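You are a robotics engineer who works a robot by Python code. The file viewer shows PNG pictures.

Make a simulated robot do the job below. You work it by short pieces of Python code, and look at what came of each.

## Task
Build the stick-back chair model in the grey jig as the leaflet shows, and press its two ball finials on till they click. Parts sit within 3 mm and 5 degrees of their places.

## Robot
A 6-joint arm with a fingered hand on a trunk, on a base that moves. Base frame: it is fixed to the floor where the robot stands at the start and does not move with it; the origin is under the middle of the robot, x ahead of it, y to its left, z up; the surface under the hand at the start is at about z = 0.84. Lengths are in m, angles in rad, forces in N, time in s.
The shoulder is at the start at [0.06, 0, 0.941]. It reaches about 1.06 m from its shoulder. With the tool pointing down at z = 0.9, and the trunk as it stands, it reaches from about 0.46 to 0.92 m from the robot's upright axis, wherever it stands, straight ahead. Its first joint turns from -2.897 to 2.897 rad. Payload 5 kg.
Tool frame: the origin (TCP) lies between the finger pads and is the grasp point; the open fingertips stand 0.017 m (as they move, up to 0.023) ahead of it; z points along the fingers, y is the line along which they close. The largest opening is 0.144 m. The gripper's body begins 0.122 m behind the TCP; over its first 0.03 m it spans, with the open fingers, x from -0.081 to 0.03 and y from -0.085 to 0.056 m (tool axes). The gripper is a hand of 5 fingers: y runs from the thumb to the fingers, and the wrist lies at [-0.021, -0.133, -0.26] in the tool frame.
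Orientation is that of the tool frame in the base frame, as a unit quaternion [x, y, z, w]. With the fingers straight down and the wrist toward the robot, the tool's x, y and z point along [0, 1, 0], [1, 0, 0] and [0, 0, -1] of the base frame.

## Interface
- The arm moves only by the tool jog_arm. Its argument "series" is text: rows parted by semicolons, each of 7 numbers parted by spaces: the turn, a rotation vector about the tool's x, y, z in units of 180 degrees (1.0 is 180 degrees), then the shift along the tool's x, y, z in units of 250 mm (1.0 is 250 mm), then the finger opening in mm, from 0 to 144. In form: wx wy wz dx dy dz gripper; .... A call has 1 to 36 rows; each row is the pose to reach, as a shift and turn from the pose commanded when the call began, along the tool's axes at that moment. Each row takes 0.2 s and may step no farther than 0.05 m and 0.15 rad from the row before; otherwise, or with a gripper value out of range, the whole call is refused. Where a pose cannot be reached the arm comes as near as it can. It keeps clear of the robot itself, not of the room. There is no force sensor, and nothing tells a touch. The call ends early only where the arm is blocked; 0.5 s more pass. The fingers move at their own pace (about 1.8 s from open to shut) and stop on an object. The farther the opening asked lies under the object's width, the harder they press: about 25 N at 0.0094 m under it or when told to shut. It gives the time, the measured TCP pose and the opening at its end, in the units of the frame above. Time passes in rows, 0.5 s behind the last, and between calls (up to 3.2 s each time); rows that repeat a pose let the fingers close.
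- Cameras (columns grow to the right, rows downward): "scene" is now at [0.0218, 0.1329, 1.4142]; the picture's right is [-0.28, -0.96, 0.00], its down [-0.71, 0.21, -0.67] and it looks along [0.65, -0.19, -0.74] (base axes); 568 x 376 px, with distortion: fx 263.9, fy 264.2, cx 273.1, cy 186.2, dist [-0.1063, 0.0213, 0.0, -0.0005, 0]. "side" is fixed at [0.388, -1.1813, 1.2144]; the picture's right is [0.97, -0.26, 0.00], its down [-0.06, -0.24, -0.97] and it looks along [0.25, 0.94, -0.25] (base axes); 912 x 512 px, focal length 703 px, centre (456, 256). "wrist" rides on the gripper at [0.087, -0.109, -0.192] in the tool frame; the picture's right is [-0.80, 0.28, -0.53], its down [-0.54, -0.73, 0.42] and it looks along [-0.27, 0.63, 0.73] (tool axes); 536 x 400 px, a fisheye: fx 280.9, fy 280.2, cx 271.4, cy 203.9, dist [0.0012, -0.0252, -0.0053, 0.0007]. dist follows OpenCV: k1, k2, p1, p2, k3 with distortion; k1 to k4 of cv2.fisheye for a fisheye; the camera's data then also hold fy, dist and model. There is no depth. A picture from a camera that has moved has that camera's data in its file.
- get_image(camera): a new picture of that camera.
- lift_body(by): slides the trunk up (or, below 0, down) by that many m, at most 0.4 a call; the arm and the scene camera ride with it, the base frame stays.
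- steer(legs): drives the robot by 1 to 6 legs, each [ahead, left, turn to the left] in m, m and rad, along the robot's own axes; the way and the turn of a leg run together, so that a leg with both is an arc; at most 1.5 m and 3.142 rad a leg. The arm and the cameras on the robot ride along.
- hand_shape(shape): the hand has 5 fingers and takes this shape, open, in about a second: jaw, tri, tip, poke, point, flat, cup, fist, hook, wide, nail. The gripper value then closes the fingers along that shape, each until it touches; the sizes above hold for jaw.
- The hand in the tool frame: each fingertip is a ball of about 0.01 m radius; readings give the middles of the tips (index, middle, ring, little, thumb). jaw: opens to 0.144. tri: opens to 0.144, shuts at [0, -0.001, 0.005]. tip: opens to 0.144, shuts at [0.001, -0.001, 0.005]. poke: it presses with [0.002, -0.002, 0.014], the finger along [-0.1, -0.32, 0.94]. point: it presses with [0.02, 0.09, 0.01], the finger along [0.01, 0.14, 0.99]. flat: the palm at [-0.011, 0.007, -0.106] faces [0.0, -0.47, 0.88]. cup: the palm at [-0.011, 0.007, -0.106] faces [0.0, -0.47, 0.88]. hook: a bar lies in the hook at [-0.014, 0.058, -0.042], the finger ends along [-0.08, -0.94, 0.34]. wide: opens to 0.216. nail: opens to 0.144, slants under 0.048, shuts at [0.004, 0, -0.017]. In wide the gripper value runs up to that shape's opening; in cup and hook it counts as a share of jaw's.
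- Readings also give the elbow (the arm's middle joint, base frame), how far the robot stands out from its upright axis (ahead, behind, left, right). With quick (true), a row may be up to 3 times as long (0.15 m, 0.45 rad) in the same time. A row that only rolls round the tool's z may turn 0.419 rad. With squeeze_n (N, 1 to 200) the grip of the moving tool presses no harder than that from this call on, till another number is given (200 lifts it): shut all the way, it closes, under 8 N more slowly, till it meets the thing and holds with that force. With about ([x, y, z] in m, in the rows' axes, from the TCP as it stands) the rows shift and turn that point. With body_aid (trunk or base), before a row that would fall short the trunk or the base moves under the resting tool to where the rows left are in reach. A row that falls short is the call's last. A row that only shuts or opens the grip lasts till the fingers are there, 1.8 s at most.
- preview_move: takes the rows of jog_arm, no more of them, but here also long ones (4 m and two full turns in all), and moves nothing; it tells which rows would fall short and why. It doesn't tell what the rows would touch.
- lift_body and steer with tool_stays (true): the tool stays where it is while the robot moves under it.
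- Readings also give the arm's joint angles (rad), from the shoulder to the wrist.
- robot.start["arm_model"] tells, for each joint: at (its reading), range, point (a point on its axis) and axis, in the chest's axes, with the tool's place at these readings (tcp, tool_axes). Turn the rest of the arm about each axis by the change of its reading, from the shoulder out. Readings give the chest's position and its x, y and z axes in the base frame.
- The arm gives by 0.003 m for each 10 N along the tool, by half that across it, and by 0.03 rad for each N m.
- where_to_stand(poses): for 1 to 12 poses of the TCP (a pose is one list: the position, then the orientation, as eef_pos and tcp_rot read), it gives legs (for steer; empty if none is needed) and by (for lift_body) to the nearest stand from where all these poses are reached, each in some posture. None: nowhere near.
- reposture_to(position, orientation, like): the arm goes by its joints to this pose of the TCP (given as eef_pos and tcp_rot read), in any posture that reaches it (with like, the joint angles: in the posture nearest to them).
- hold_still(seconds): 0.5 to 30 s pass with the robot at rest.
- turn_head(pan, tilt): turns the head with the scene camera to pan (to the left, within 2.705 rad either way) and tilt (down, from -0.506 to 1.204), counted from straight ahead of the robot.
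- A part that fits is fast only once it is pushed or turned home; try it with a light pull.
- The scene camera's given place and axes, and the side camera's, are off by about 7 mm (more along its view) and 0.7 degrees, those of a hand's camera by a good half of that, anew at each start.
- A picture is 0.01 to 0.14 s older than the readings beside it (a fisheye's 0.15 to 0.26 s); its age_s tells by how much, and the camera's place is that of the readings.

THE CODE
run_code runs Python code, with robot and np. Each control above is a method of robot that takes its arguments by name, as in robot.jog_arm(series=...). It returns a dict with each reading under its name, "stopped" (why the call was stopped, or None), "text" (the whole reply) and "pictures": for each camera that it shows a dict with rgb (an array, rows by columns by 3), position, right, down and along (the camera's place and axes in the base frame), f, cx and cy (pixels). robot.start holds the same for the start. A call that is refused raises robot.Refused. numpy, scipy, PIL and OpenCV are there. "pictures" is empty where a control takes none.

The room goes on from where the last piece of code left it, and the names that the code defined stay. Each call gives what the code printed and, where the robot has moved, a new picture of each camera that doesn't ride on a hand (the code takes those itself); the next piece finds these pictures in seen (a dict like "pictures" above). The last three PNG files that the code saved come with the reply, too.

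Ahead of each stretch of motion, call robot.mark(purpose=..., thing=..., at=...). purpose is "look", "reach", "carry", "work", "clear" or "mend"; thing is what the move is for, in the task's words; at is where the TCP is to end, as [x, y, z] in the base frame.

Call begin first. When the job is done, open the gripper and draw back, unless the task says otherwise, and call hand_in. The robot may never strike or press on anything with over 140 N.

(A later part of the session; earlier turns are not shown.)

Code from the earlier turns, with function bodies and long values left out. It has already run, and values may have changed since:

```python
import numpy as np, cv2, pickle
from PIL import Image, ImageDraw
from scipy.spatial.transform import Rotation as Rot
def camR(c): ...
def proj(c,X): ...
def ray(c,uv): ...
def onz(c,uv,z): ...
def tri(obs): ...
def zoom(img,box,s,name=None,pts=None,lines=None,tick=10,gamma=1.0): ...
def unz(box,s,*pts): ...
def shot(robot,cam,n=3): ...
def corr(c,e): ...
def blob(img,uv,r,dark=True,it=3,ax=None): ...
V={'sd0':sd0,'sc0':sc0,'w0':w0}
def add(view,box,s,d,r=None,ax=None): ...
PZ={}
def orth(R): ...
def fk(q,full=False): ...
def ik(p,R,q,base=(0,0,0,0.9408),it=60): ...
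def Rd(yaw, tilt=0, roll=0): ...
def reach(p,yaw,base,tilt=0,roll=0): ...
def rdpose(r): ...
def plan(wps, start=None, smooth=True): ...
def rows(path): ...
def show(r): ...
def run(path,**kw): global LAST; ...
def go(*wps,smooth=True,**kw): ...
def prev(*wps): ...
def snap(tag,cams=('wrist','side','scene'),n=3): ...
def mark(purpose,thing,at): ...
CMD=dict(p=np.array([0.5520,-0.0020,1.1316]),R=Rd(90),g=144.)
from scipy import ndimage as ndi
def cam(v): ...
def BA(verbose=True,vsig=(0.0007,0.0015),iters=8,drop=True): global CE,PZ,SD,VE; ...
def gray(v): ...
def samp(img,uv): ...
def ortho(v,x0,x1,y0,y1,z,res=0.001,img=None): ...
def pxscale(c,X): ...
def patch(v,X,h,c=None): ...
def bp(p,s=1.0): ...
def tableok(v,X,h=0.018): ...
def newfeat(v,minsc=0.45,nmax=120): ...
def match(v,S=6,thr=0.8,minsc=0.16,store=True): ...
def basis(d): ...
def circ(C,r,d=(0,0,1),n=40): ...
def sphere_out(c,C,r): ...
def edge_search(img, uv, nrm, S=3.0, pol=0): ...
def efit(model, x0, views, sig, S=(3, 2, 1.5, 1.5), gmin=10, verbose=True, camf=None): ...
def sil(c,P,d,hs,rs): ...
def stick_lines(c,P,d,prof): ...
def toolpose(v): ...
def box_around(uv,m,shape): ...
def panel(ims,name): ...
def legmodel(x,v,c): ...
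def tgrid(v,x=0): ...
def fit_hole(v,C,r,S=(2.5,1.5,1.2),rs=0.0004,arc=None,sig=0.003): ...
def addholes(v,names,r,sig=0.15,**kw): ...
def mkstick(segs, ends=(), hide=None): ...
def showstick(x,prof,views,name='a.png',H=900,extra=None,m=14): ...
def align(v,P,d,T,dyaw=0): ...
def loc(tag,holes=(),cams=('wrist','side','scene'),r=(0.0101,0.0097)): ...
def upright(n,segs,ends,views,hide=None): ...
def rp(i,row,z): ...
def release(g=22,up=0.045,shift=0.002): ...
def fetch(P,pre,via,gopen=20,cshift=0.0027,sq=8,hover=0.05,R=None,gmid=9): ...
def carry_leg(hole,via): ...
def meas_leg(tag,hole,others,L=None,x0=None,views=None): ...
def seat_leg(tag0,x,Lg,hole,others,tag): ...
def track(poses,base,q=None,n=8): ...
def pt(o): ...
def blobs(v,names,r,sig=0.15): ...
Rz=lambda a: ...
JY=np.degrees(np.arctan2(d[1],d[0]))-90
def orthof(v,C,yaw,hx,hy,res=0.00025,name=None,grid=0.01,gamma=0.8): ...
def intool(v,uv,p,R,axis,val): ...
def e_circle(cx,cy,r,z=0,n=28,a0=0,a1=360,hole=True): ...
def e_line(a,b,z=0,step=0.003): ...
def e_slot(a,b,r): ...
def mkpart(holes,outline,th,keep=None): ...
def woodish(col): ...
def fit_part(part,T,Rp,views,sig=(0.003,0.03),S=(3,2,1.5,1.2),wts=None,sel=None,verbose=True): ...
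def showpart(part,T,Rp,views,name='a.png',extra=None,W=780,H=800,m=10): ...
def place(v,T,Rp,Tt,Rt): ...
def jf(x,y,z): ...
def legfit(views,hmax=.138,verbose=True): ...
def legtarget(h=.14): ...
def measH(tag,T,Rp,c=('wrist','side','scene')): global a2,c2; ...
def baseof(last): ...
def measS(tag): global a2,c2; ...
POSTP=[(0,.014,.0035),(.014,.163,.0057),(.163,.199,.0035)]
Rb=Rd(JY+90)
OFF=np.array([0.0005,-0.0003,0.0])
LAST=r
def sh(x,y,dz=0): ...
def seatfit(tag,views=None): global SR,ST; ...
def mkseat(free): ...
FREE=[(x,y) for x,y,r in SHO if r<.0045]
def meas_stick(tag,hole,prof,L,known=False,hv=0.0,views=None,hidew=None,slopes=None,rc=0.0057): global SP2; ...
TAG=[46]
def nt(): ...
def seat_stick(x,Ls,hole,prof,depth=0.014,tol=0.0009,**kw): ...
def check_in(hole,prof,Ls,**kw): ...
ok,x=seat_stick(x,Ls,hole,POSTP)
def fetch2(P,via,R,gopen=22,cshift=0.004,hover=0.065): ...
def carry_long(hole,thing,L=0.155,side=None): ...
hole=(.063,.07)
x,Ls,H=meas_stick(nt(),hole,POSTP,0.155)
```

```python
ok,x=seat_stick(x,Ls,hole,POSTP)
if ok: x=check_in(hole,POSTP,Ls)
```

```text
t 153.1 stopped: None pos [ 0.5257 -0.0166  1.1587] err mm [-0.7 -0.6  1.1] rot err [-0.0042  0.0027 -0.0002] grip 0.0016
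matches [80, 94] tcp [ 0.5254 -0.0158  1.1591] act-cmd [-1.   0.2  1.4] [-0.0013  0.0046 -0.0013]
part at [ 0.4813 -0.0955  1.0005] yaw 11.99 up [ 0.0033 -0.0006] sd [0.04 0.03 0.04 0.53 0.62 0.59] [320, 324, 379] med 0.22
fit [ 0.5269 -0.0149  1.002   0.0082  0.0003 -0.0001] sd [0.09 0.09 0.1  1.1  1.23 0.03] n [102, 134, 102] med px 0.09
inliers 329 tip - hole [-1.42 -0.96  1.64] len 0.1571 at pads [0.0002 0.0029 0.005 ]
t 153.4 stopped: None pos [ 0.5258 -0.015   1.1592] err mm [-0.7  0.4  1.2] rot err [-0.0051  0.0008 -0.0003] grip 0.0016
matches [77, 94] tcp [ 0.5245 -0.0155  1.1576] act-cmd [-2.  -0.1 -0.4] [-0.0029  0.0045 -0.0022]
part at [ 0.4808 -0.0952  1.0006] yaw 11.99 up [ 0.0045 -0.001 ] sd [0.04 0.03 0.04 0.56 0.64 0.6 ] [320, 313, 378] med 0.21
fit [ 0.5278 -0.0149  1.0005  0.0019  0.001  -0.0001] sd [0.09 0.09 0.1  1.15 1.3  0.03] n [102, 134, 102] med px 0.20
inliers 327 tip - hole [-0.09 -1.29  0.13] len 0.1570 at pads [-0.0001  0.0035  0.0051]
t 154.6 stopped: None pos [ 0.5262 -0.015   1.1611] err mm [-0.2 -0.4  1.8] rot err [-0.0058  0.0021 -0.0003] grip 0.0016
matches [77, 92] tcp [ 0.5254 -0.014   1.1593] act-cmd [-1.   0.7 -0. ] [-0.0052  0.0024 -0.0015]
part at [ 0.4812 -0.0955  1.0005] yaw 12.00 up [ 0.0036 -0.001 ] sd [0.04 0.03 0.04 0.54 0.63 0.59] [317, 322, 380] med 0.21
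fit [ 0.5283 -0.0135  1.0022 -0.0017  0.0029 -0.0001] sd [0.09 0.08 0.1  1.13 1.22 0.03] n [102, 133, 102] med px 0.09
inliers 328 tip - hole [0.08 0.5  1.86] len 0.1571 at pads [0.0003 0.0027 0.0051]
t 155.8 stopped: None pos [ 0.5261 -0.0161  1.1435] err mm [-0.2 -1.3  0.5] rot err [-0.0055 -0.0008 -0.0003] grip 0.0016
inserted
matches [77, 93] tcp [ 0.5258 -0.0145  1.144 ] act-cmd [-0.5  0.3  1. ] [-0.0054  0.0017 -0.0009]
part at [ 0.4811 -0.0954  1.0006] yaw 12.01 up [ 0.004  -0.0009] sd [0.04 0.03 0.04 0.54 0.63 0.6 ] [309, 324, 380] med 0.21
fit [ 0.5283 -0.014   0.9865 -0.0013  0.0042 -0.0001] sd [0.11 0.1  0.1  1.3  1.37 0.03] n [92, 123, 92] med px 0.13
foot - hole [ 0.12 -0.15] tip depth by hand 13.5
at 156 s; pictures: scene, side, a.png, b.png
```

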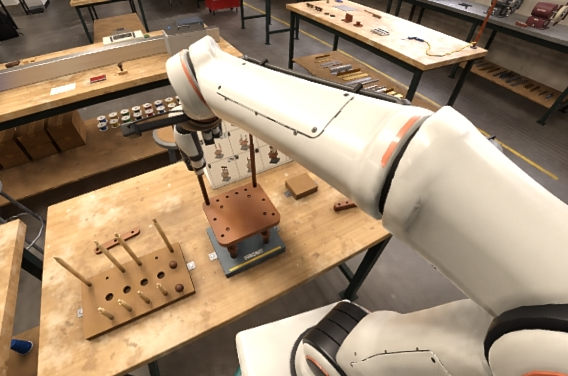

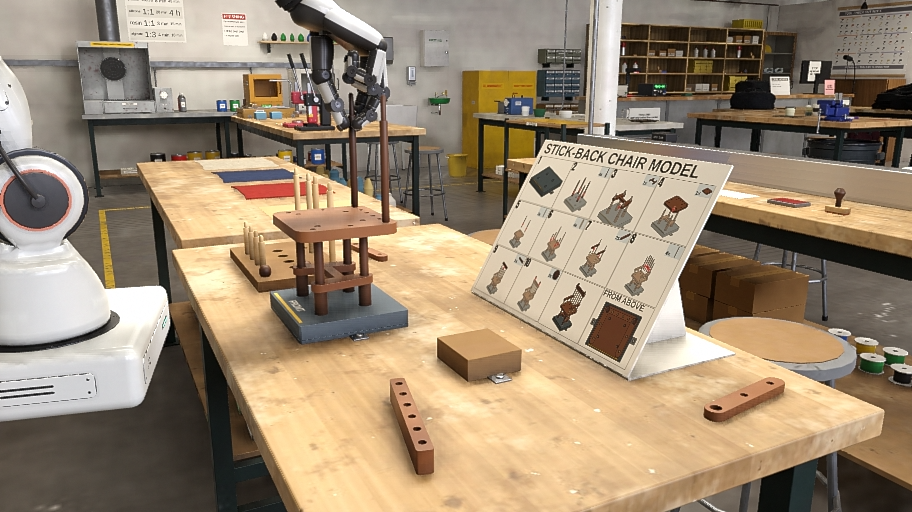

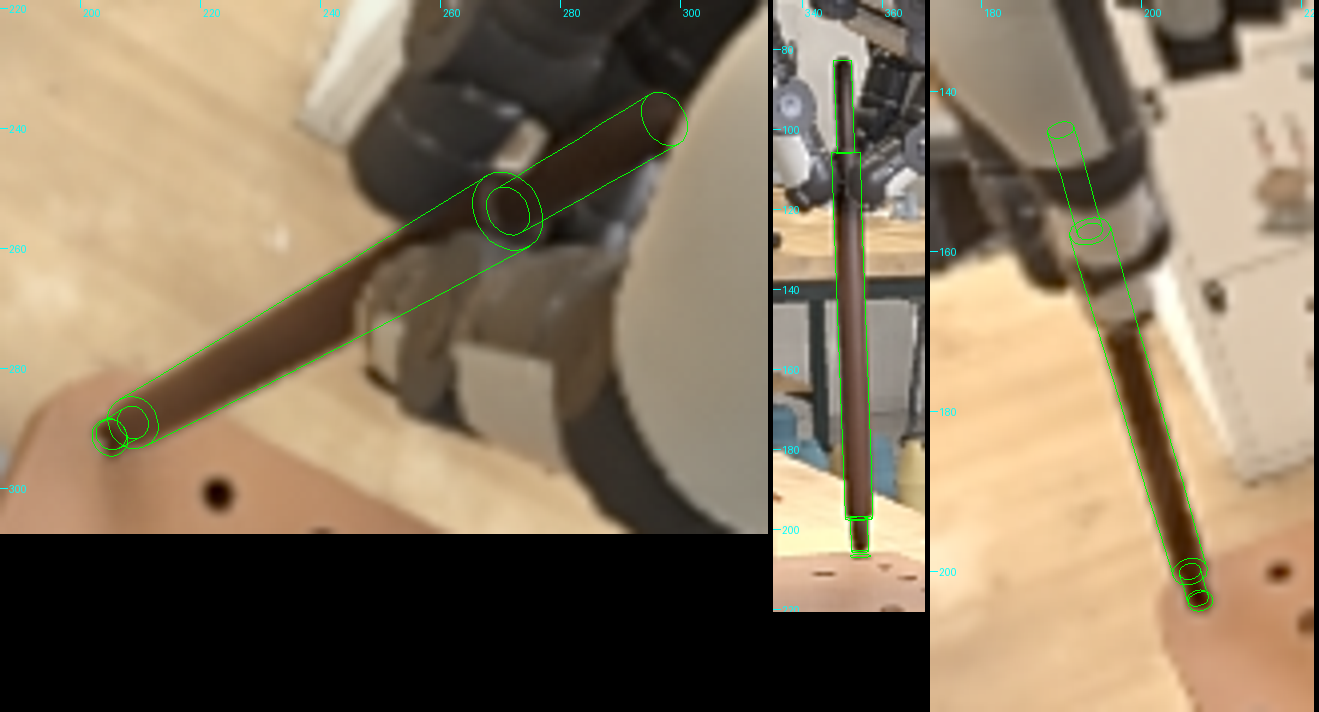

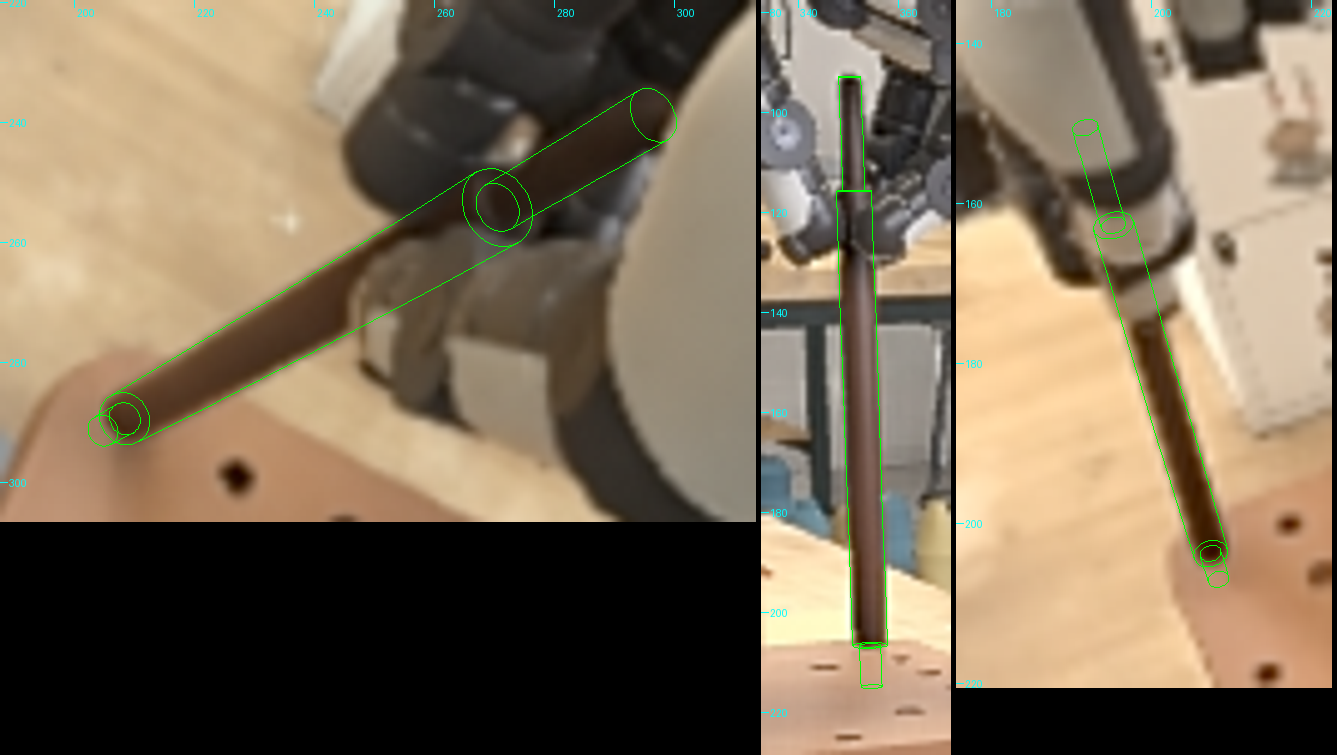

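```python
FREE.remove((.063,.07))
Rs=Rd(JY); ex,ey=Rs[:,0],Rs[:,1]
ZR=PZ['rack']; xs=upright('st1',[(.003,.052,.0057)],[(0,.0057,-1)],['w0','sd0','sc0','sc41']); print(xs[:2]-rp(0,-1,0)[:2],ZR)
STP=[(0,.014,.0035),(.014,.069,.0057),(.069,.081,.0035)]
showstick(np.r_[xs[:2],ZR-.014,xs[3:]],STP,['w0','sd0'],'b.png')
def fetch3(P,via,R,gopen=20,cshift=0.0035,hover=0.045):
    e=R[:,1]; g=P+OFF+e*0.0003
    go(*via,(g+[0,0,hover+0.03],R,gopen,0.04),(g+[0,0,0.03],R,gopen,0.016),(g,R,gopen,0.01))
    p,Ra=loc(nt(),cams=('wrist',)); t=Ra.T@(P-p); print('stick in tool',t)
    go((CMD['p']+R[:,0]*t[0]*0.8+e*(t[1]-cshift)*0.8,None,8,0.0012),(None,None,0,0.01,2),smooth=False,squeeze_n=8); print(LAST['fingertips'])
    tp=np.array(LAST['fingertips']); gap=(tp[0,1]+tp[1,1])/2-tp[4,1]; print('gap',gap)
    if gap>0.0238: go((None,None,0,0.01,2),smooth=False); print(LAST['fingertips'])
mark('clear','second post',CMD['p']+[0,0,0.065])
go(*release(up=0.068))
P=np.r_[xs[:2],0.9075]
mark('reach','first stump',P)
via=[(jf(-.03,.17,1.19),Rd(JY+50),20,0.04)]
prev(*via,(P+[0,0,.075],Rs,20,.04),(P,None,None,.02))
fetch3(P,via,Rs)
snap(nt(),('wrist','side'))
zoom(V['w%d'%TAG[0]]['rgb'],(190,200,320,330),6,'a.png',tick=20,gamma=0.9)
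```

```text
fit [ 0.3725  0.1452  0.8576 -0.0015 -0.0032  0.0001] sd [0.1  0.09 0.1  2.5  2.45 0.05] n [59, 57, 59, 57] med px 0.25
[0.0003 0.0002] 0.8575465679031116
t 158.8 stopped: None pos [ 0.5285 -0.0136  1.2132] err mm [0.2 0.8 2.2] rot err [-0.0058  0.0021 -0.0003] grip 0.0227
19 every row is in reach
fingertips at the last pose, as now bent (base frame): [[0.389, 0.127, 0.902], [0.365, 0.122, 0.902], [0.336, 0.148, 0.987], [0.32, 0.145, 0.995], [0.368, 0.167, 0.904]]
t 163.3 stopped: None pos [0.3734 0.1464 0.9065] err mm [ 0.3  1.8 -1. ] rot err [-0.0022  0.0018 -0.0013] grip 0.0214
matches [54] tcp [0.3731 0.1446 0.9072] act-cmd [ 0.1 -0.  -0.3] [-0.0033 -0.001  -0.003 ]
stick in tool [-0.0005 -0.0008 -0.0003]
t 165.4 stopped: None pos [0.3719 0.1476 0.9065] err mm [-0.1 -0.3 -1. ] rot err [-0.0022  0.0018 -0.0013] grip 0.0061
[[0.0121, 0.0114, 0.0049], [-0.012, 0.0101, 0.0041], [-0.0353, -0.0093, -0.0893], [-0.0508, -0.0098, -0.097], [-0.0003, -0.0128, 0.0025]]
gap 0.02355
at 165 s; pictures: scene, side, b.png, a.png
```

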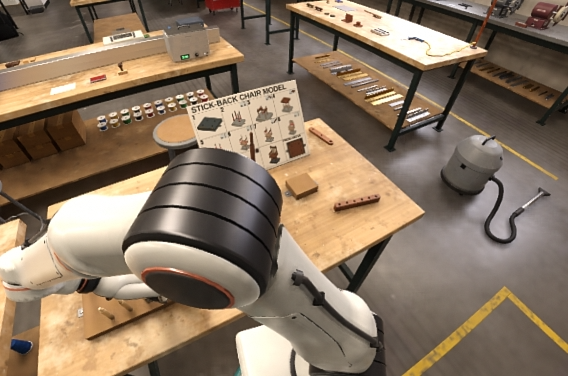

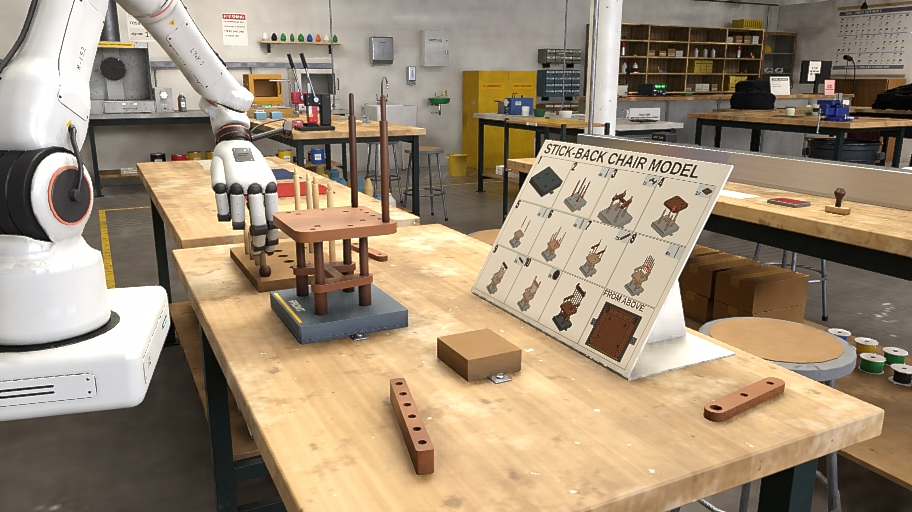

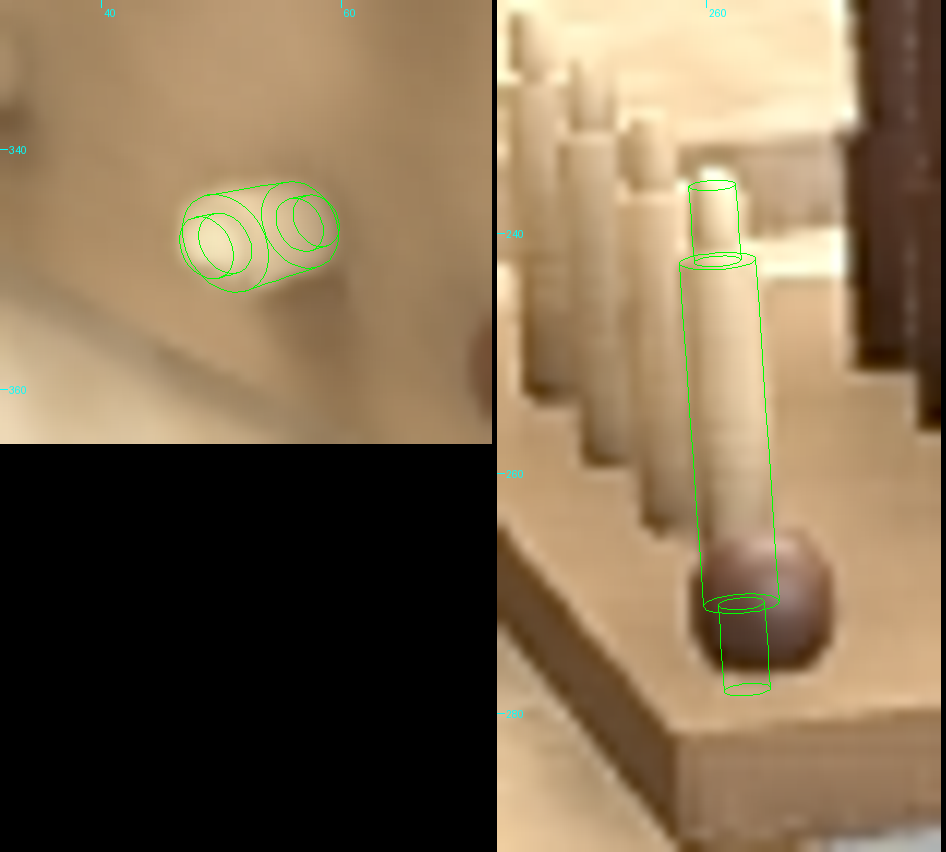

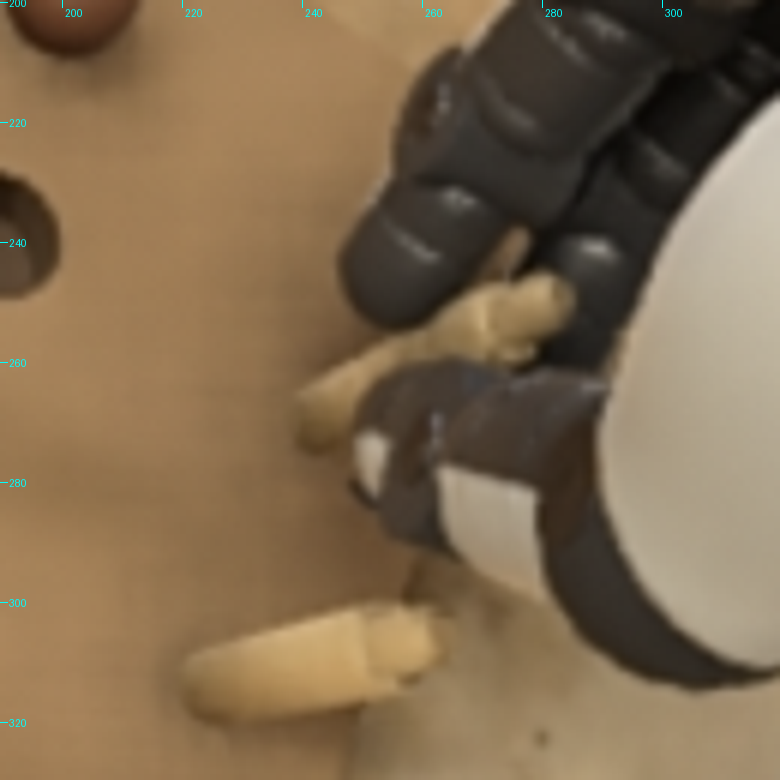

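```python
def carry_stump(hole,thing,L=0.064):
    e=CMD['R'][:,1]; h=sh(*hole,L+.011)-e*0.0035+OFF; p0=CMD['p'].copy()
    mark('carry',thing,sh(*hole,L-.014))
    a=jf(-.06,.17,1.095); b=sh(min(hole[0],-.01),hole[1]+.03,.095)
    wps=[(p0+[0,0,0.02],None,None,0.006),(p0+[0,0,0.10],None,None,0.03),(a,None,None,0.035)]+([(b,None,None,0.035)] if hole[1]<0 else [])+[(np.r_[h[:2],1.092],None,None,0.025),(h,None,None,0.008)]
    go(*wps)
hole=(.007,-.07); carry_stump(hole,'first stump')
tag=nt(); p,R=loc(tag); print(LAST['fingertips'])
panel([zoom(V['w'+tag]['rgb'],(190,200,320,330),6,tick=20,gamma=0.9),zoom(V['sd'+tag]['rgb'],(310,130,400,240),7)],'a.png')
```

```text
t 170.7 stopped: None pos [ 0.5028 -0.1584  1.0767] err mm [0.2 1.  1.3] rot err [-0.0022  0.0018  0.0007] grip 0.0034
matches [55, 90] tcp [ 0.5019 -0.1589  1.0759] act-cmd [-0.7  0.4  0.5] [-0.0031  0.0004 -0.0027]
[[0.0125, 0.0099, 0.0044], [-0.0121, 0.0103, 0.0043], [-0.0357, -0.0058, -0.0934], [-0.0533, -0.0074, -0.1005], [0.0006, -0.0117, 0.003]]
at 171 s; pictures: scene, side, a.png
```

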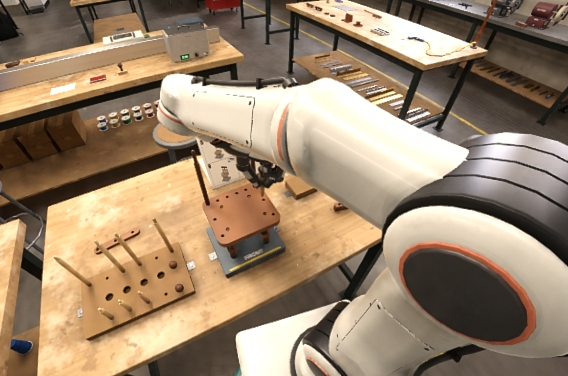

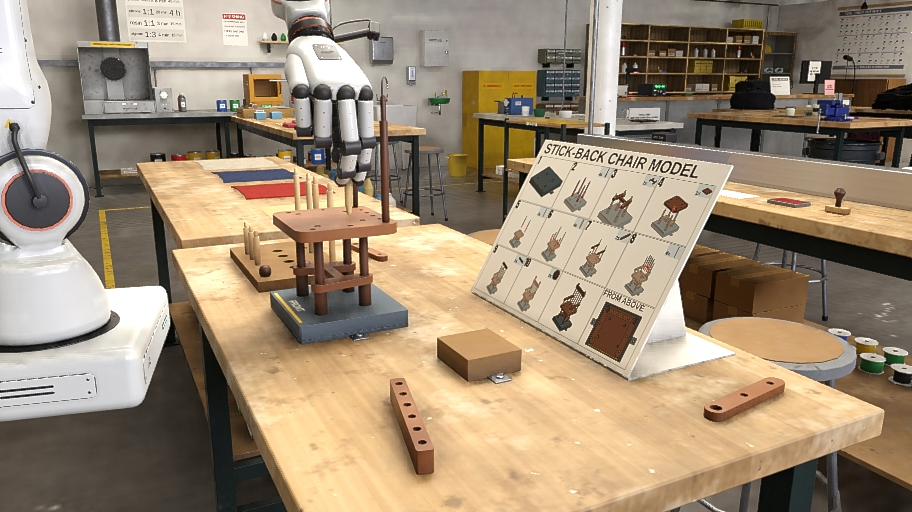

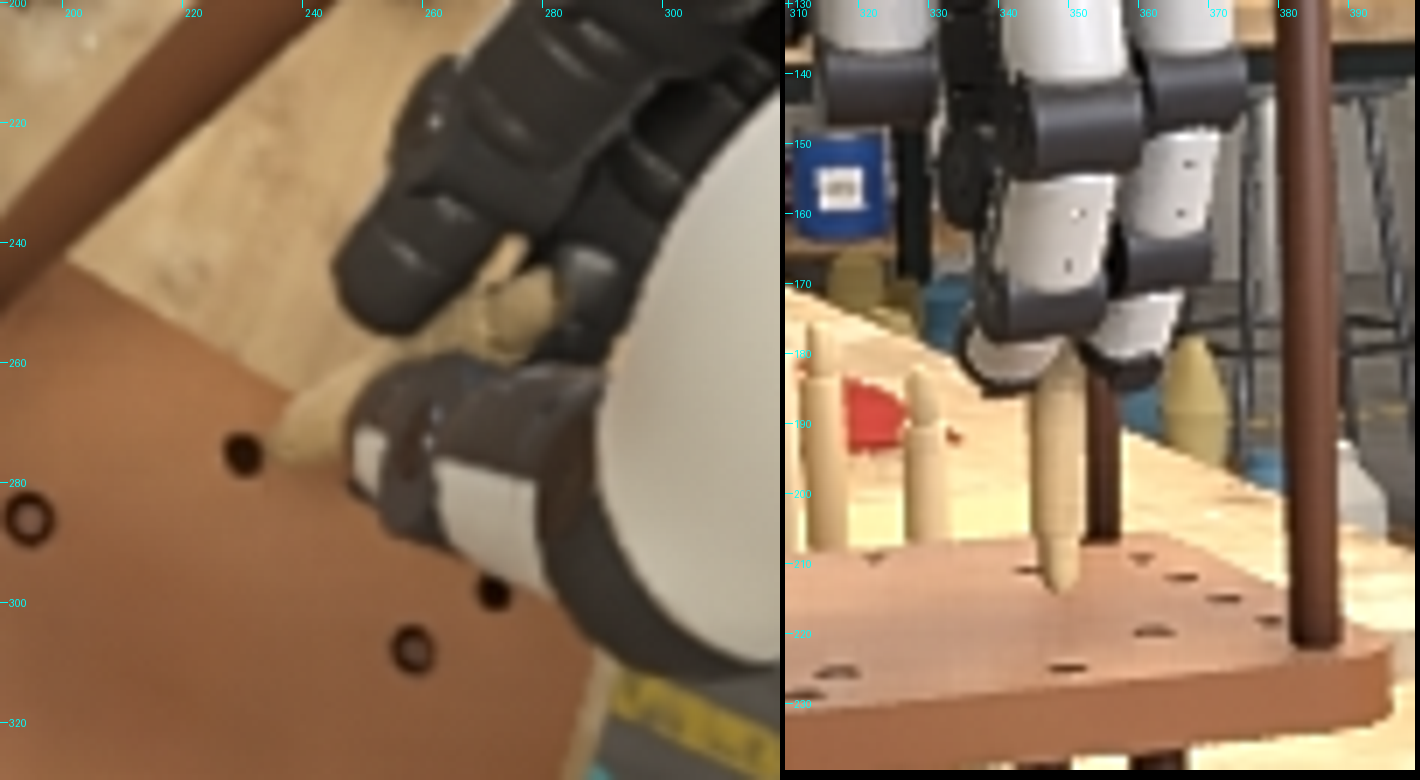

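```python
def enh(v):
    if v+'e' not in V:
        a=np.asarray(V[v]['rgb'],np.float32); c=dict(V[v]); ch=400*(a[...,1]+5)/(a[...,0]+5)*np.clip(a[...,0]/110,0,1)
        c['rgb']=np.dstack([a*0.7,ch]).astype(np.float32); c['base']=v; V[v+'e']=c
    return v+'e'
camE=lambda v: cam(V[v].get('base',v))
def meas_light(tag,hole,prof,L,known=False,views=None,hide=None,new=True,inhole=False,starts=None):
    global SP2
    p,R=loc(tag) if new else toolpose('w'+tag)
    SP2=mkseat([h for h in FREE if h!=hole]); seatfit(tag); H=sh(*hole)
    vs=views or ['w'+tag,'sd'+tag,'sc'+tag]; ve=[enh(v) for v in vs]
    hide=hide or {'w':[(L-0.036,.3)],'sc':[(L-0.03,.3)],'sd':[(L-.02,.3)]}
    hd={k+tag+'e':h for k,h in hide.items()}
    m0=mkstick(([] if inhole else [(.005,.012,.0035)])+[(.016,L,.0057)],[] if known else [(0.0,.0018,-1),(.014,.0057,-1)],hide=hd)
    top=p+R@[0,.003,.005]
    def conv(y): return np.r_[y[:3],(top[:2]+y[3:5]-y[:2])/(top[2]-y[2]),y[5]]
    m=lambda y,v,c:m0(conv(y),v,c)
    sg=[.005,.005,.0001 if known else .0015,.0008,.0008,.0002]; best=None; z=p[2]-L; k=L*0.03
    for s in (starts or [(a,b) for a in(-k,0,k) for b in(-k,0,k)]):
        y=efit(m,[*(top[:2]+s),z,0,0,0],ve,sg,S=(3,2,1.5),verbose=False,camf=camE)
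        sc=sum((np.abs(((proj(camE(v),m(y,v,camE(v))[0])-EF[v][0])*EF[v][1]).sum(1))[EF[v][2]]<0.5).sum() for v in ve)
        if best is None or sc>best[0]: best=(sc,y)
    y=best[1].copy(); y[3:5]*=0.3; y=efit(m,y,ve,sg,S=(1.5,1.5),camf=camE); x=conv(y)
    print('inliers',best[0],'slope',x[3:5],'tip - hole',np.round((x[:3]-H)*1000,2),'len %.4f'%(p[2]-x[2]))
    showstick(x,prof,vs,extra=[circ(H,.0042)],H=700); return x,p[2]-x[2],H
STP=[(0,.003,.002),(.003,.014,.0035),(.014,.069,.0057),(.069,.081,.0035)]
x,Ls,H=meas_light(tag,hole,STP,0.0636,new=False)
```

```text
part at [ 0.4814 -0.0948  1.0002] yaw 11.95 up [0.0007 0.0001] sd [0.03 0.04 0.03 0.55 0.6  0.56] [222, 301, 364] med 0.16
fit [ 0.5023 -0.1579  1.0157  0.     -0.0013  0.0001] sd [0.12 0.18 0.18 0.19 0.47 0.06] n [33, 54, 44] med px 0.22
inliers 95 slope [ 0.0042 -0.0948] tip - hole [-0.49  3.92 15.52] len 0.0602
at 171 s; pictures: a.png
```

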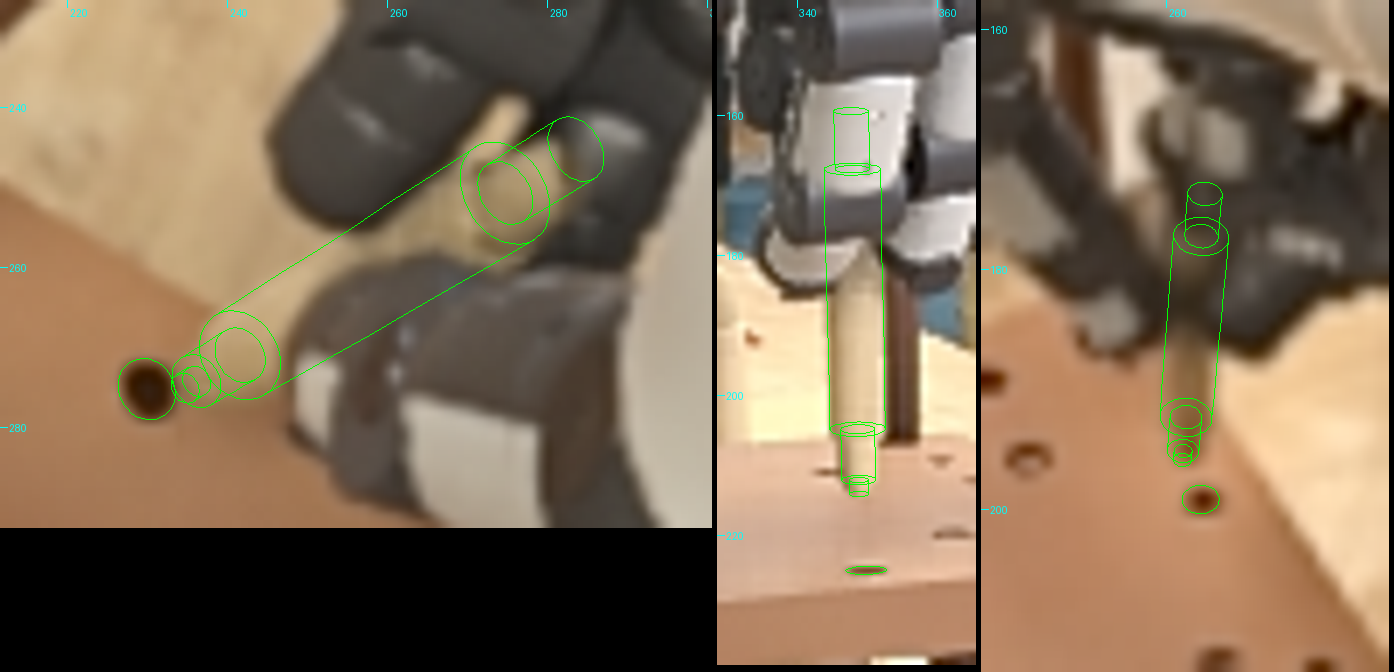

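```python
def meas_light(tag,hole,body,L,known=False,views=None,hide=None,new=True,inhole=False,starts=None,ten=0.012,padsig=0.0008):
    global SP2
    p,R=loc(tag) if new else toolpose('w'+tag)
    SP2=mkseat([h for h in FREE if h!=hole]); seatfit(tag); H=sh(*hole)
    vs=views or ['w'+tag,'sd'+tag,'sc'+tag]; ve=[enh(v) for v in vs]; tp=ten+body
    prof=[(0,.003,.002),(.003,ten,.0035),(ten,tp,.0057),(tp,tp+.011,.0035),(tp+.011,tp+.014,.002)]
    hide=hide or {'w':[(L-0.034,L+0.001)],'sc':[(L-0.03,.3)],'sd':[(L-.02,.3)]}
    hd={k+tag+'e':h for k,h in hide.items()}
    m0=mkstick(([] if inhole else [(.004,ten-.001,.0035)])+[(ten+.002,tp,.0057),(tp+.004,tp+.011,.0035)],([] if inhole else [(0.0,.0018,-1),(ten,.0057,-1)])+[(tp+.014,.002,1)],hide=hd)
    top=p+R@[0,.003,.005]
    def conv(y): return np.r_[y[:3],(top[:2]+y[3:5]-y[:2])/(top[2]-y[2]),y[5]]
    m=lambda y,v,c:m0(conv(y),v,c)
    sg=[.005,.005,.0003 if known else .0015,padsig,padsig,.0002]; best=None; z=p[2]-L; k=min(L*0.05,0.004)
    for s in (starts or [(a,b) for a in(-k,0,k) for b in(-k,0,k)]):
        y=efit(m,[*(top[:2]+s),z,0,0,0],ve,sg,S=(3,2,1.5),verbose=False,camf=camE)
        sc=sum((np.abs(((proj(camE(v),m(y,v,camE(v))[0])-EF[v][0])*EF[v][1]).sum(1))[EF[v][2]]<0.5).sum() for v in ve)
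        if best is None or sc>best[0]: best=(sc,y)
    y=best[1].copy(); y[3:5]*=0.6; y=efit(m,y,ve,sg,S=(1.5,1.5),camf=camE); x=conv(y)
    print('inliers',best[0],'slope',x[3:5],'tip - hole',np.round((x[:3]-H)*1000,2),'len %.4f'%(p[2]-x[2]))
    showstick(x,prof,vs,'b.png' if inhole else 'a.png',extra=[circ(H,.0042)],H=700); return x,p[2]-x[2],H
x,Ls,H=meas_light(tag,hole,.055,0.0615,new=False)
```

```text
part at [ 0.4814 -0.0948  1.0002] yaw 11.96 up [0.0005 0.0002] sd [0.03 0.04 0.03 0.54 0.6  0.56] [222, 304, 364] med 0.16
fit [ 0.5013 -0.1601  1.0163  0.0011  0.0013  0.0002] sd [0.09 0.15 0.14 0.08 0.14 0.05] n [53, 54, 44] med px 0.25
inliers 104 slope [ 0.0404 -0.0102] tip - hole [-1.43  1.79 16.1 ] len 0.0596
at 171 s; pictures: a.png
```

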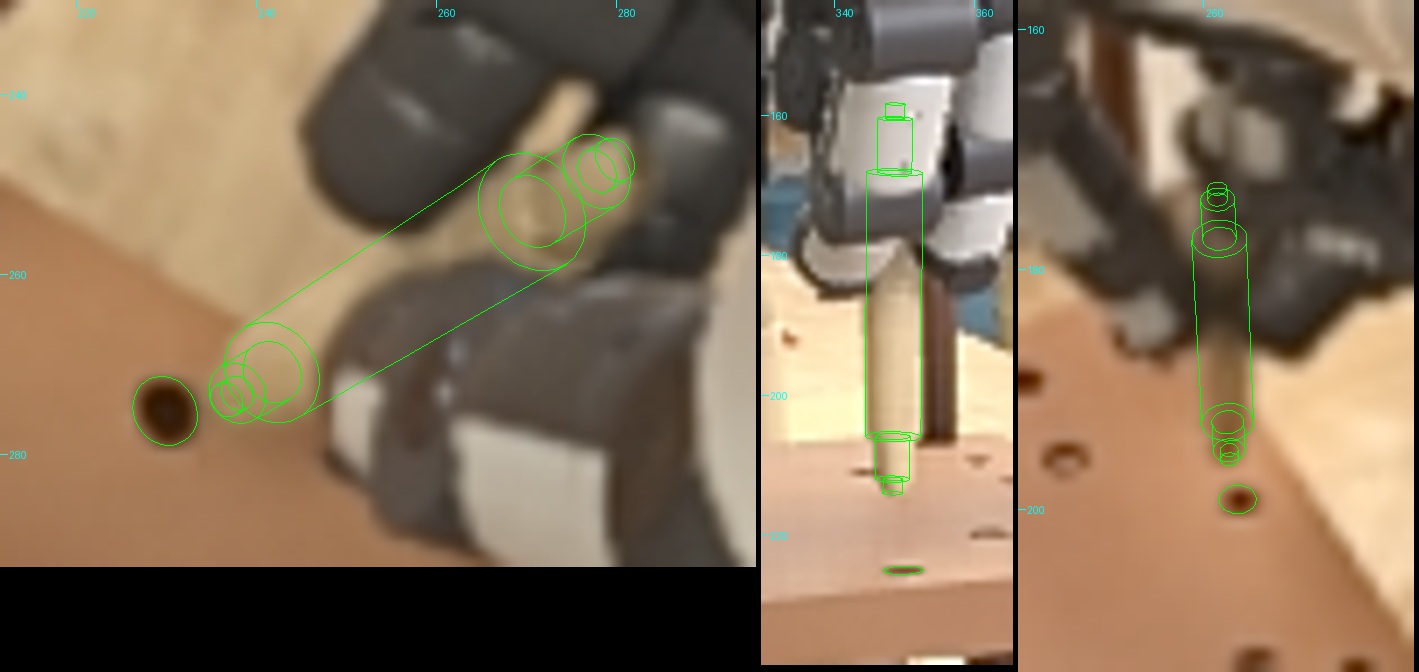

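```python
def chro(v):
    if v+'c' not in V:
        a=np.asarray(V[v]['rgb'],np.float32); c=dict(V[v]); ch=(np.clip((a[...,1]-0.55*a[...,0])/(a[...,0]+15),0,0.33)*np.clip((a[...,0]-a[...,2]-4)/35,0,1)*np.clip((a[...,0]-40)/50,0,1))*700
        c['rgb']=np.dstack([ch,ch,ch]).astype(np.float32); c['base']=v; V[v+'c']=c
    return v+'c'
panel([zoom(V[chro('w'+tag)]['rgb'],(220,235,295,290),10),zoom(V[chro('sd'+tag)]['rgb'],(335,175,365,230),10),zoom(V[chro('sc'+tag)]['rgb'],(250,175,275,205),16)],'a.png')
panel([zoom(V['w'+tag]['rgb'],(220,235,295,290),10),zoom(V['sd'+tag]['rgb'],(335,175,365,230),10),zoom(V['sc'+tag]['rgb'],(250,175,275,205),16)],'b.png')
```

```text
at 171 s; pictures: a.png, b.png
```

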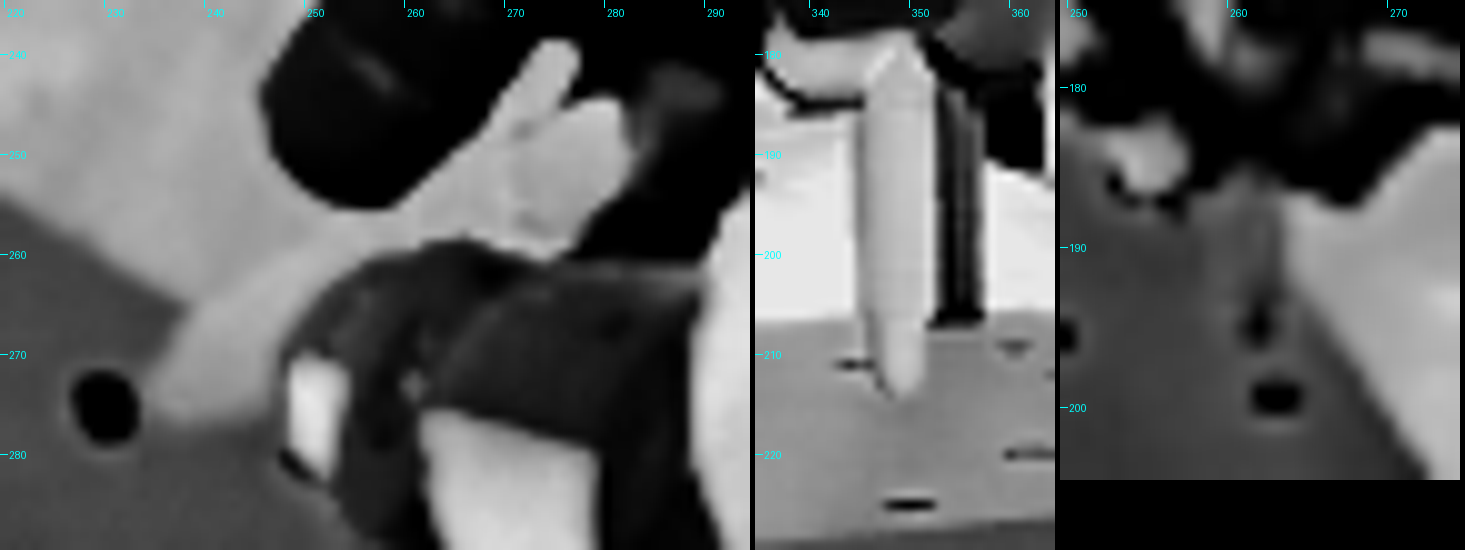

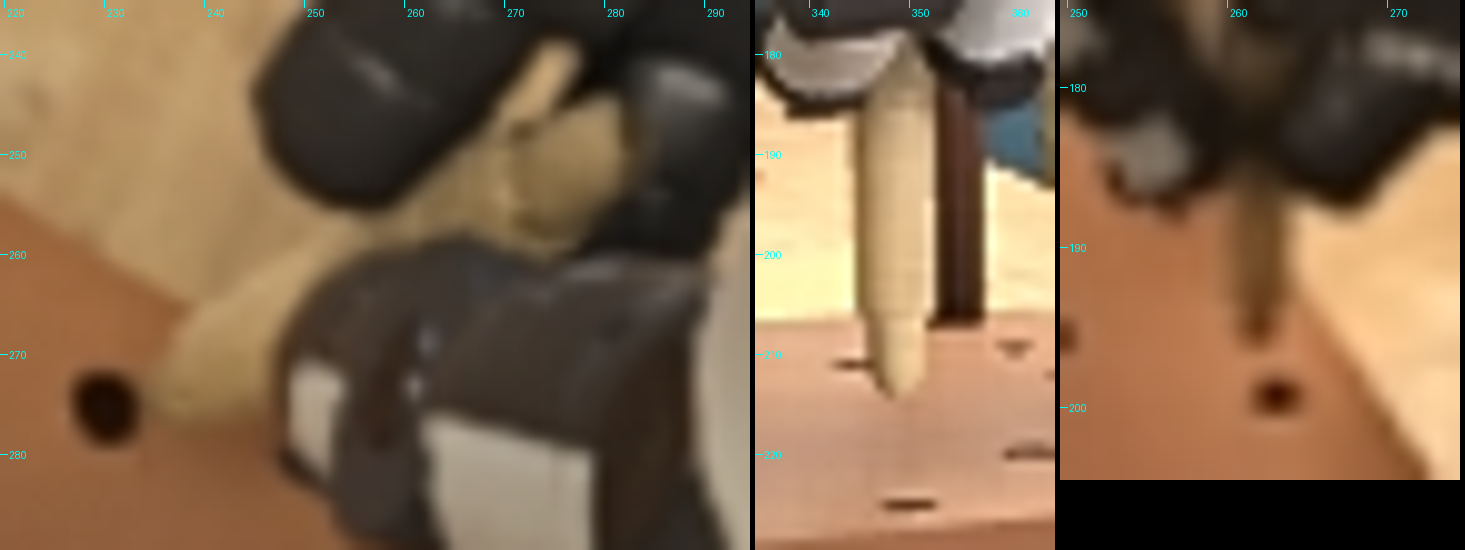

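```python
lib9=r'''
THUMB=np.array([(244,300),(244.5,268),(252,258),(266,255),(275,258.5),(294,257),(294,340),(250,340)],np.float32)
def lightprof(body,ten=0.0135): return np.array([(-ten,.0015),(-ten+.005,.0035),(0,.0035),(0,.0057),(body,.0057),(body,.0035),(body+.009,.0035),(body+.014,.0015)])
def rev_cands(c,P,d,prof):
    a,b,d=basis(d); S=[]
    for (h0,r0),(h1,r1) in zip(prof[:-1],prof[1:]):
        if h1>h0:
            for t in np.arange(0.0008,h1-h0,0.0016)/(h1-h0):
                h=h0+t*(h1-h0); r=r0+t*(r1-r0); w=c['position']-(P+h*d); w/=np.linalg.norm(w); k=(r1-r0)/(h1-h0)
                wa,wb=w@a,w@b; m=np.hypot(wa,wb); q=k*(w@d)/m
                if abs(q)<1:
                    for sg in(1,-1): an=np.arctan2(wb,wa)+sg*np.arccos(q); S.append((h,r,an,-k))
    for h,r in [prof[0],prof[1],prof[3],prof[4],prof[-2],prof[-1]]:
        for an in np.arange(0,2*np.pi,0.0016/max(r,.003)): S.append((h,r,an,9))
    return np.array(S)
def rev_pts(P,d,S):
    a,b,d=basis(d); return P+S[:,:1]*d+S[:,1:2]*(np.cos(S[:,2:3])*a+np.sin(S[:,2:3])*b)
def rev_mask(c,P,d,prof,k=6):
    d=d/np.linalg.norm(d); cs=[proj(c,circ(P+h*d,r,d,24)) for h,r in prof]; al=np.concatenate(cs); o=np.floor(al.min(0))-4; sz=((al.max(0)-o+4)*k).astype(int)
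    M=np.zeros((sz[1],sz[0]),np.uint8)
    for i in range(len(prof)-1):
        n=max(int((prof[i+1][0]-prof[i][0])/0.02),0)+1
        for j in range(n):
            A=prof[i]+(prof[i+1]-prof[i])*j/n; B=prof[i]+(prof[i+1]-prof[i])*(j+1)/n
            q=np.r_[proj(c,circ(P+A[0]*d,A[1],d,24)),proj(c,circ(P+B[0]*d,B[1],d,24))]
            cv2.fillConvexPoly(M,cv2.convexHull(np.round((q-o)*k*16).astype(np.int32)),1,shift=4)
    sdf=(ndi.distance_transform_edt(1-M)-ndi.distance_transform_edt(M))/k
    return sdf.astype(np.float32),o,k
def fit_rev(prof,y0,sig,conv,views,valid,S=(2.5,2,1.5,1.2),prior=None,verbose=True):
    y=np.array(y0,float); y0=y.copy() if prior is None else np.array(prior,float); sig=np.array(sig); cs={v:camE(v) for v in views}
    for s in S:
        D={}; P,d=conv(y)
        for v in views:
            c=cs[v]; C=rev_cands(c,P,d,prof); uv=proj(c,rev_pts(P,d,C)); sdf,o,k=rev_mask(c,P,d,prof); q=((uv-o)*k)[:,None,:]
            sm=cv2.GaussianBlur(sdf,(0,0),2); gx=samp(np.gradient(sm,axis=1),q)[:,0]; gy=samp(np.gradient(sm,axis=0),q)[:,0]; n=np.stack([gx,gy],1); n/=np.linalg.norm(n,axis=1)[:,None]+1e-9
            ok=(samp(sdf,q)[:,0]>-0.3)&valid(v,C[:,0],uv); C,uv,n=C[ok],uv[ok],n[ok]
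            if not len(C): continue
            off,g=edge_search(np.asarray(V[v]['rgb'],np.float32),uv,n,s,-1 if v[-1]=='c' else 0); ok=g>12
            D[v]=(C[ok],(uv+off[:,None]*n)[ok],n[ok],np.clip(g[ok]/40,0,1))
        def res(y):
            P,d=conv(y); return np.concatenate([((proj(cs[v],rev_pts(P,d,D[v][0]))-D[v][1])*D[v][2]).sum(1)*D[v][3]/0.35 for v in D if len(D[v][0])])
        for it in range(4):
            r=res(y); J=np.stack([(res(y+1e-6*e)-r)/1e-6 for e in np.eye(len(y))],1); w=1/(1+r*r/(s*s))
            H=J.T@(J*w[:,None])+np.diag(1/sig**2); y=y-np.linalg.solve(H,J.T@(w*r)+(y-y0)/sig**2)
    r=res(y); globals()['RD']=D
    if verbose: print('sd',np.round(np.sqrt(np.diag(np.linalg.inv(H)))*1000,2),[len(D[v][0]) for v in D],'med %.2f'%(np.median(np.abs(r))*.35))
    return y,float(np.exp(-r*r/2).sum())
def show_rev(prof,P,d,views,name='a.png',extra=None,H=700,m=10):
    ims=[]
    for v in views:
        b=V[v].get('base',v); c=cam(b); sdf,o,k=rev_mask(c,P,d,prof); ct=max(cv2.findContours((sdf<0).astype(np.uint8),cv2.RETR_EXTERNAL,cv2.CHAIN_APPROX_NONE)[0],key=len)[:,0]/k+o
        L=[proj(c,e) for e in (extra or [])]; bx=box_around(np.concatenate([ct]+L),m,V[b]['rgb'].shape); s=int(max(2,min(H/(bx[3]-bx[1]),800/(bx[2]-bx[0]),12)))
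        im=zoom(V[b]['rgb'],bx,s,lines=L,gamma=0.8,tick=20); dr=ImageDraw.Draw(im); f=lambda q:((q[0]-bx[0]+.5)*s-.5,(q[1]-bx[1]+.5)*s-.5)
        for q in ct[::2]: dr.point(f(q),fill=(0,80,255))
        if v in RD:
            for q in RD[v][1]: u,w=f(q); dr.ellipse([u-1,w-1,u+1,w+1],fill=(255,0,0))
        ims.append(im)
    panel(ims,name)
'''
open('lib9.py','w').write(lib9); exec(lib9)
def meas_light(tag,hole,body,Lsh,known=False,cams=('w','sd','sc'),new=True,inhole=False,near=False,padsig=0.001,ten=0.0135):
    # Lsh: TCP to lower shoulder
    global SP2
    p,R=loc(tag) if new else toolpose('w'+tag)
    SP2=mkseat([h for h in FREE if h!=hole]); seatfit(tag); H=sh(*hole); prof=lightprof(body,ten)
    vs=[{'w':chro,'sd':enh,'sc':enh}[c](c+tag) for c in cams]; top=p+R@[0,.003,.005]
    def conv(y): return y[:3],np.r_[(top[:2]+y[3:5]-y[:2])/(top[2]-y[2]),1]
    def valid(v,h,uv):
        ok=h>(0.001 if inhole else -1)
        if v[0]=='w': ok&=((h<Lsh-.022)|(h>Lsh+.006))&np.array([cv2.pointPolygonTest(THUMB,(float(a),float(b)),False)<0 for a,b in uv])
        else: ok&=h<Lsh-(.024 if v[1]=='d' else .034)
        if v[0]=='w' or v[1]=='c': ok&=np.linalg.norm(uv-proj(camE(v),H),axis=1)>(pxscale(camE(v),H)[0]*4.2+0.7)*(not inhole)
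        return ok
    sg=[.005,.005,.0004 if known else .0012,padsig,padsig]; z=p[2]-Lsh; k=0.002 if near else min(Lsh*0.06,0.005); best=None; pr=[*top[:2],z,0,0]
    for s in [(a,b) for a in(-k,0,k) for b in(-k,0,k)]:
        y,sc=fit_rev(prof,[*(top[:2]+s),z,0,0],sg,conv,vs,valid,S=(2.5,1.5),prior=pr,verbose=False)
        if best is None or sc>best[0]: best=(sc,y)
    y,sc=fit_rev(prof,best[1],sg,conv,vs,valid,S=(1.5,1.2),prior=pr); P,d=conv(y); x=np.r_[P-ten*d,d[:2],0]
    print('score %.0f'%sc,'pad off',y[3:5],'slope',x[3:5],'tip - hole',np.round((x[:3]-H)*1000,2),'Lsh %.4f'%(p[2]-P[2]))
    show_rev(prof,P,d,vs,'b.png' if inhole else 'a.png',extra=[circ(H,.0042)]); return x,p[2]-P[2],H
x,Ls,H=meas_light(tag,hole,.055,0.0490,new=False)
```

```text
part at [ 0.4814 -0.0948  1.0002] yaw 11.95 up [0.0005 0.0002] sd [0.03 0.04 0.03 0.54 0.6  0.56] [222, 303, 364] med 0.16
sd [0.06 0.12 0.17 0.09 0.18] [60, 70, 54] med 0.21
score 132 pad off [-0.0001 -0.0003] slope [ 0.0018 -0.0531] tip - hole [-0.51  2.63 15.18] Lsh 0.0471
at 171 s; pictures: a.png
```

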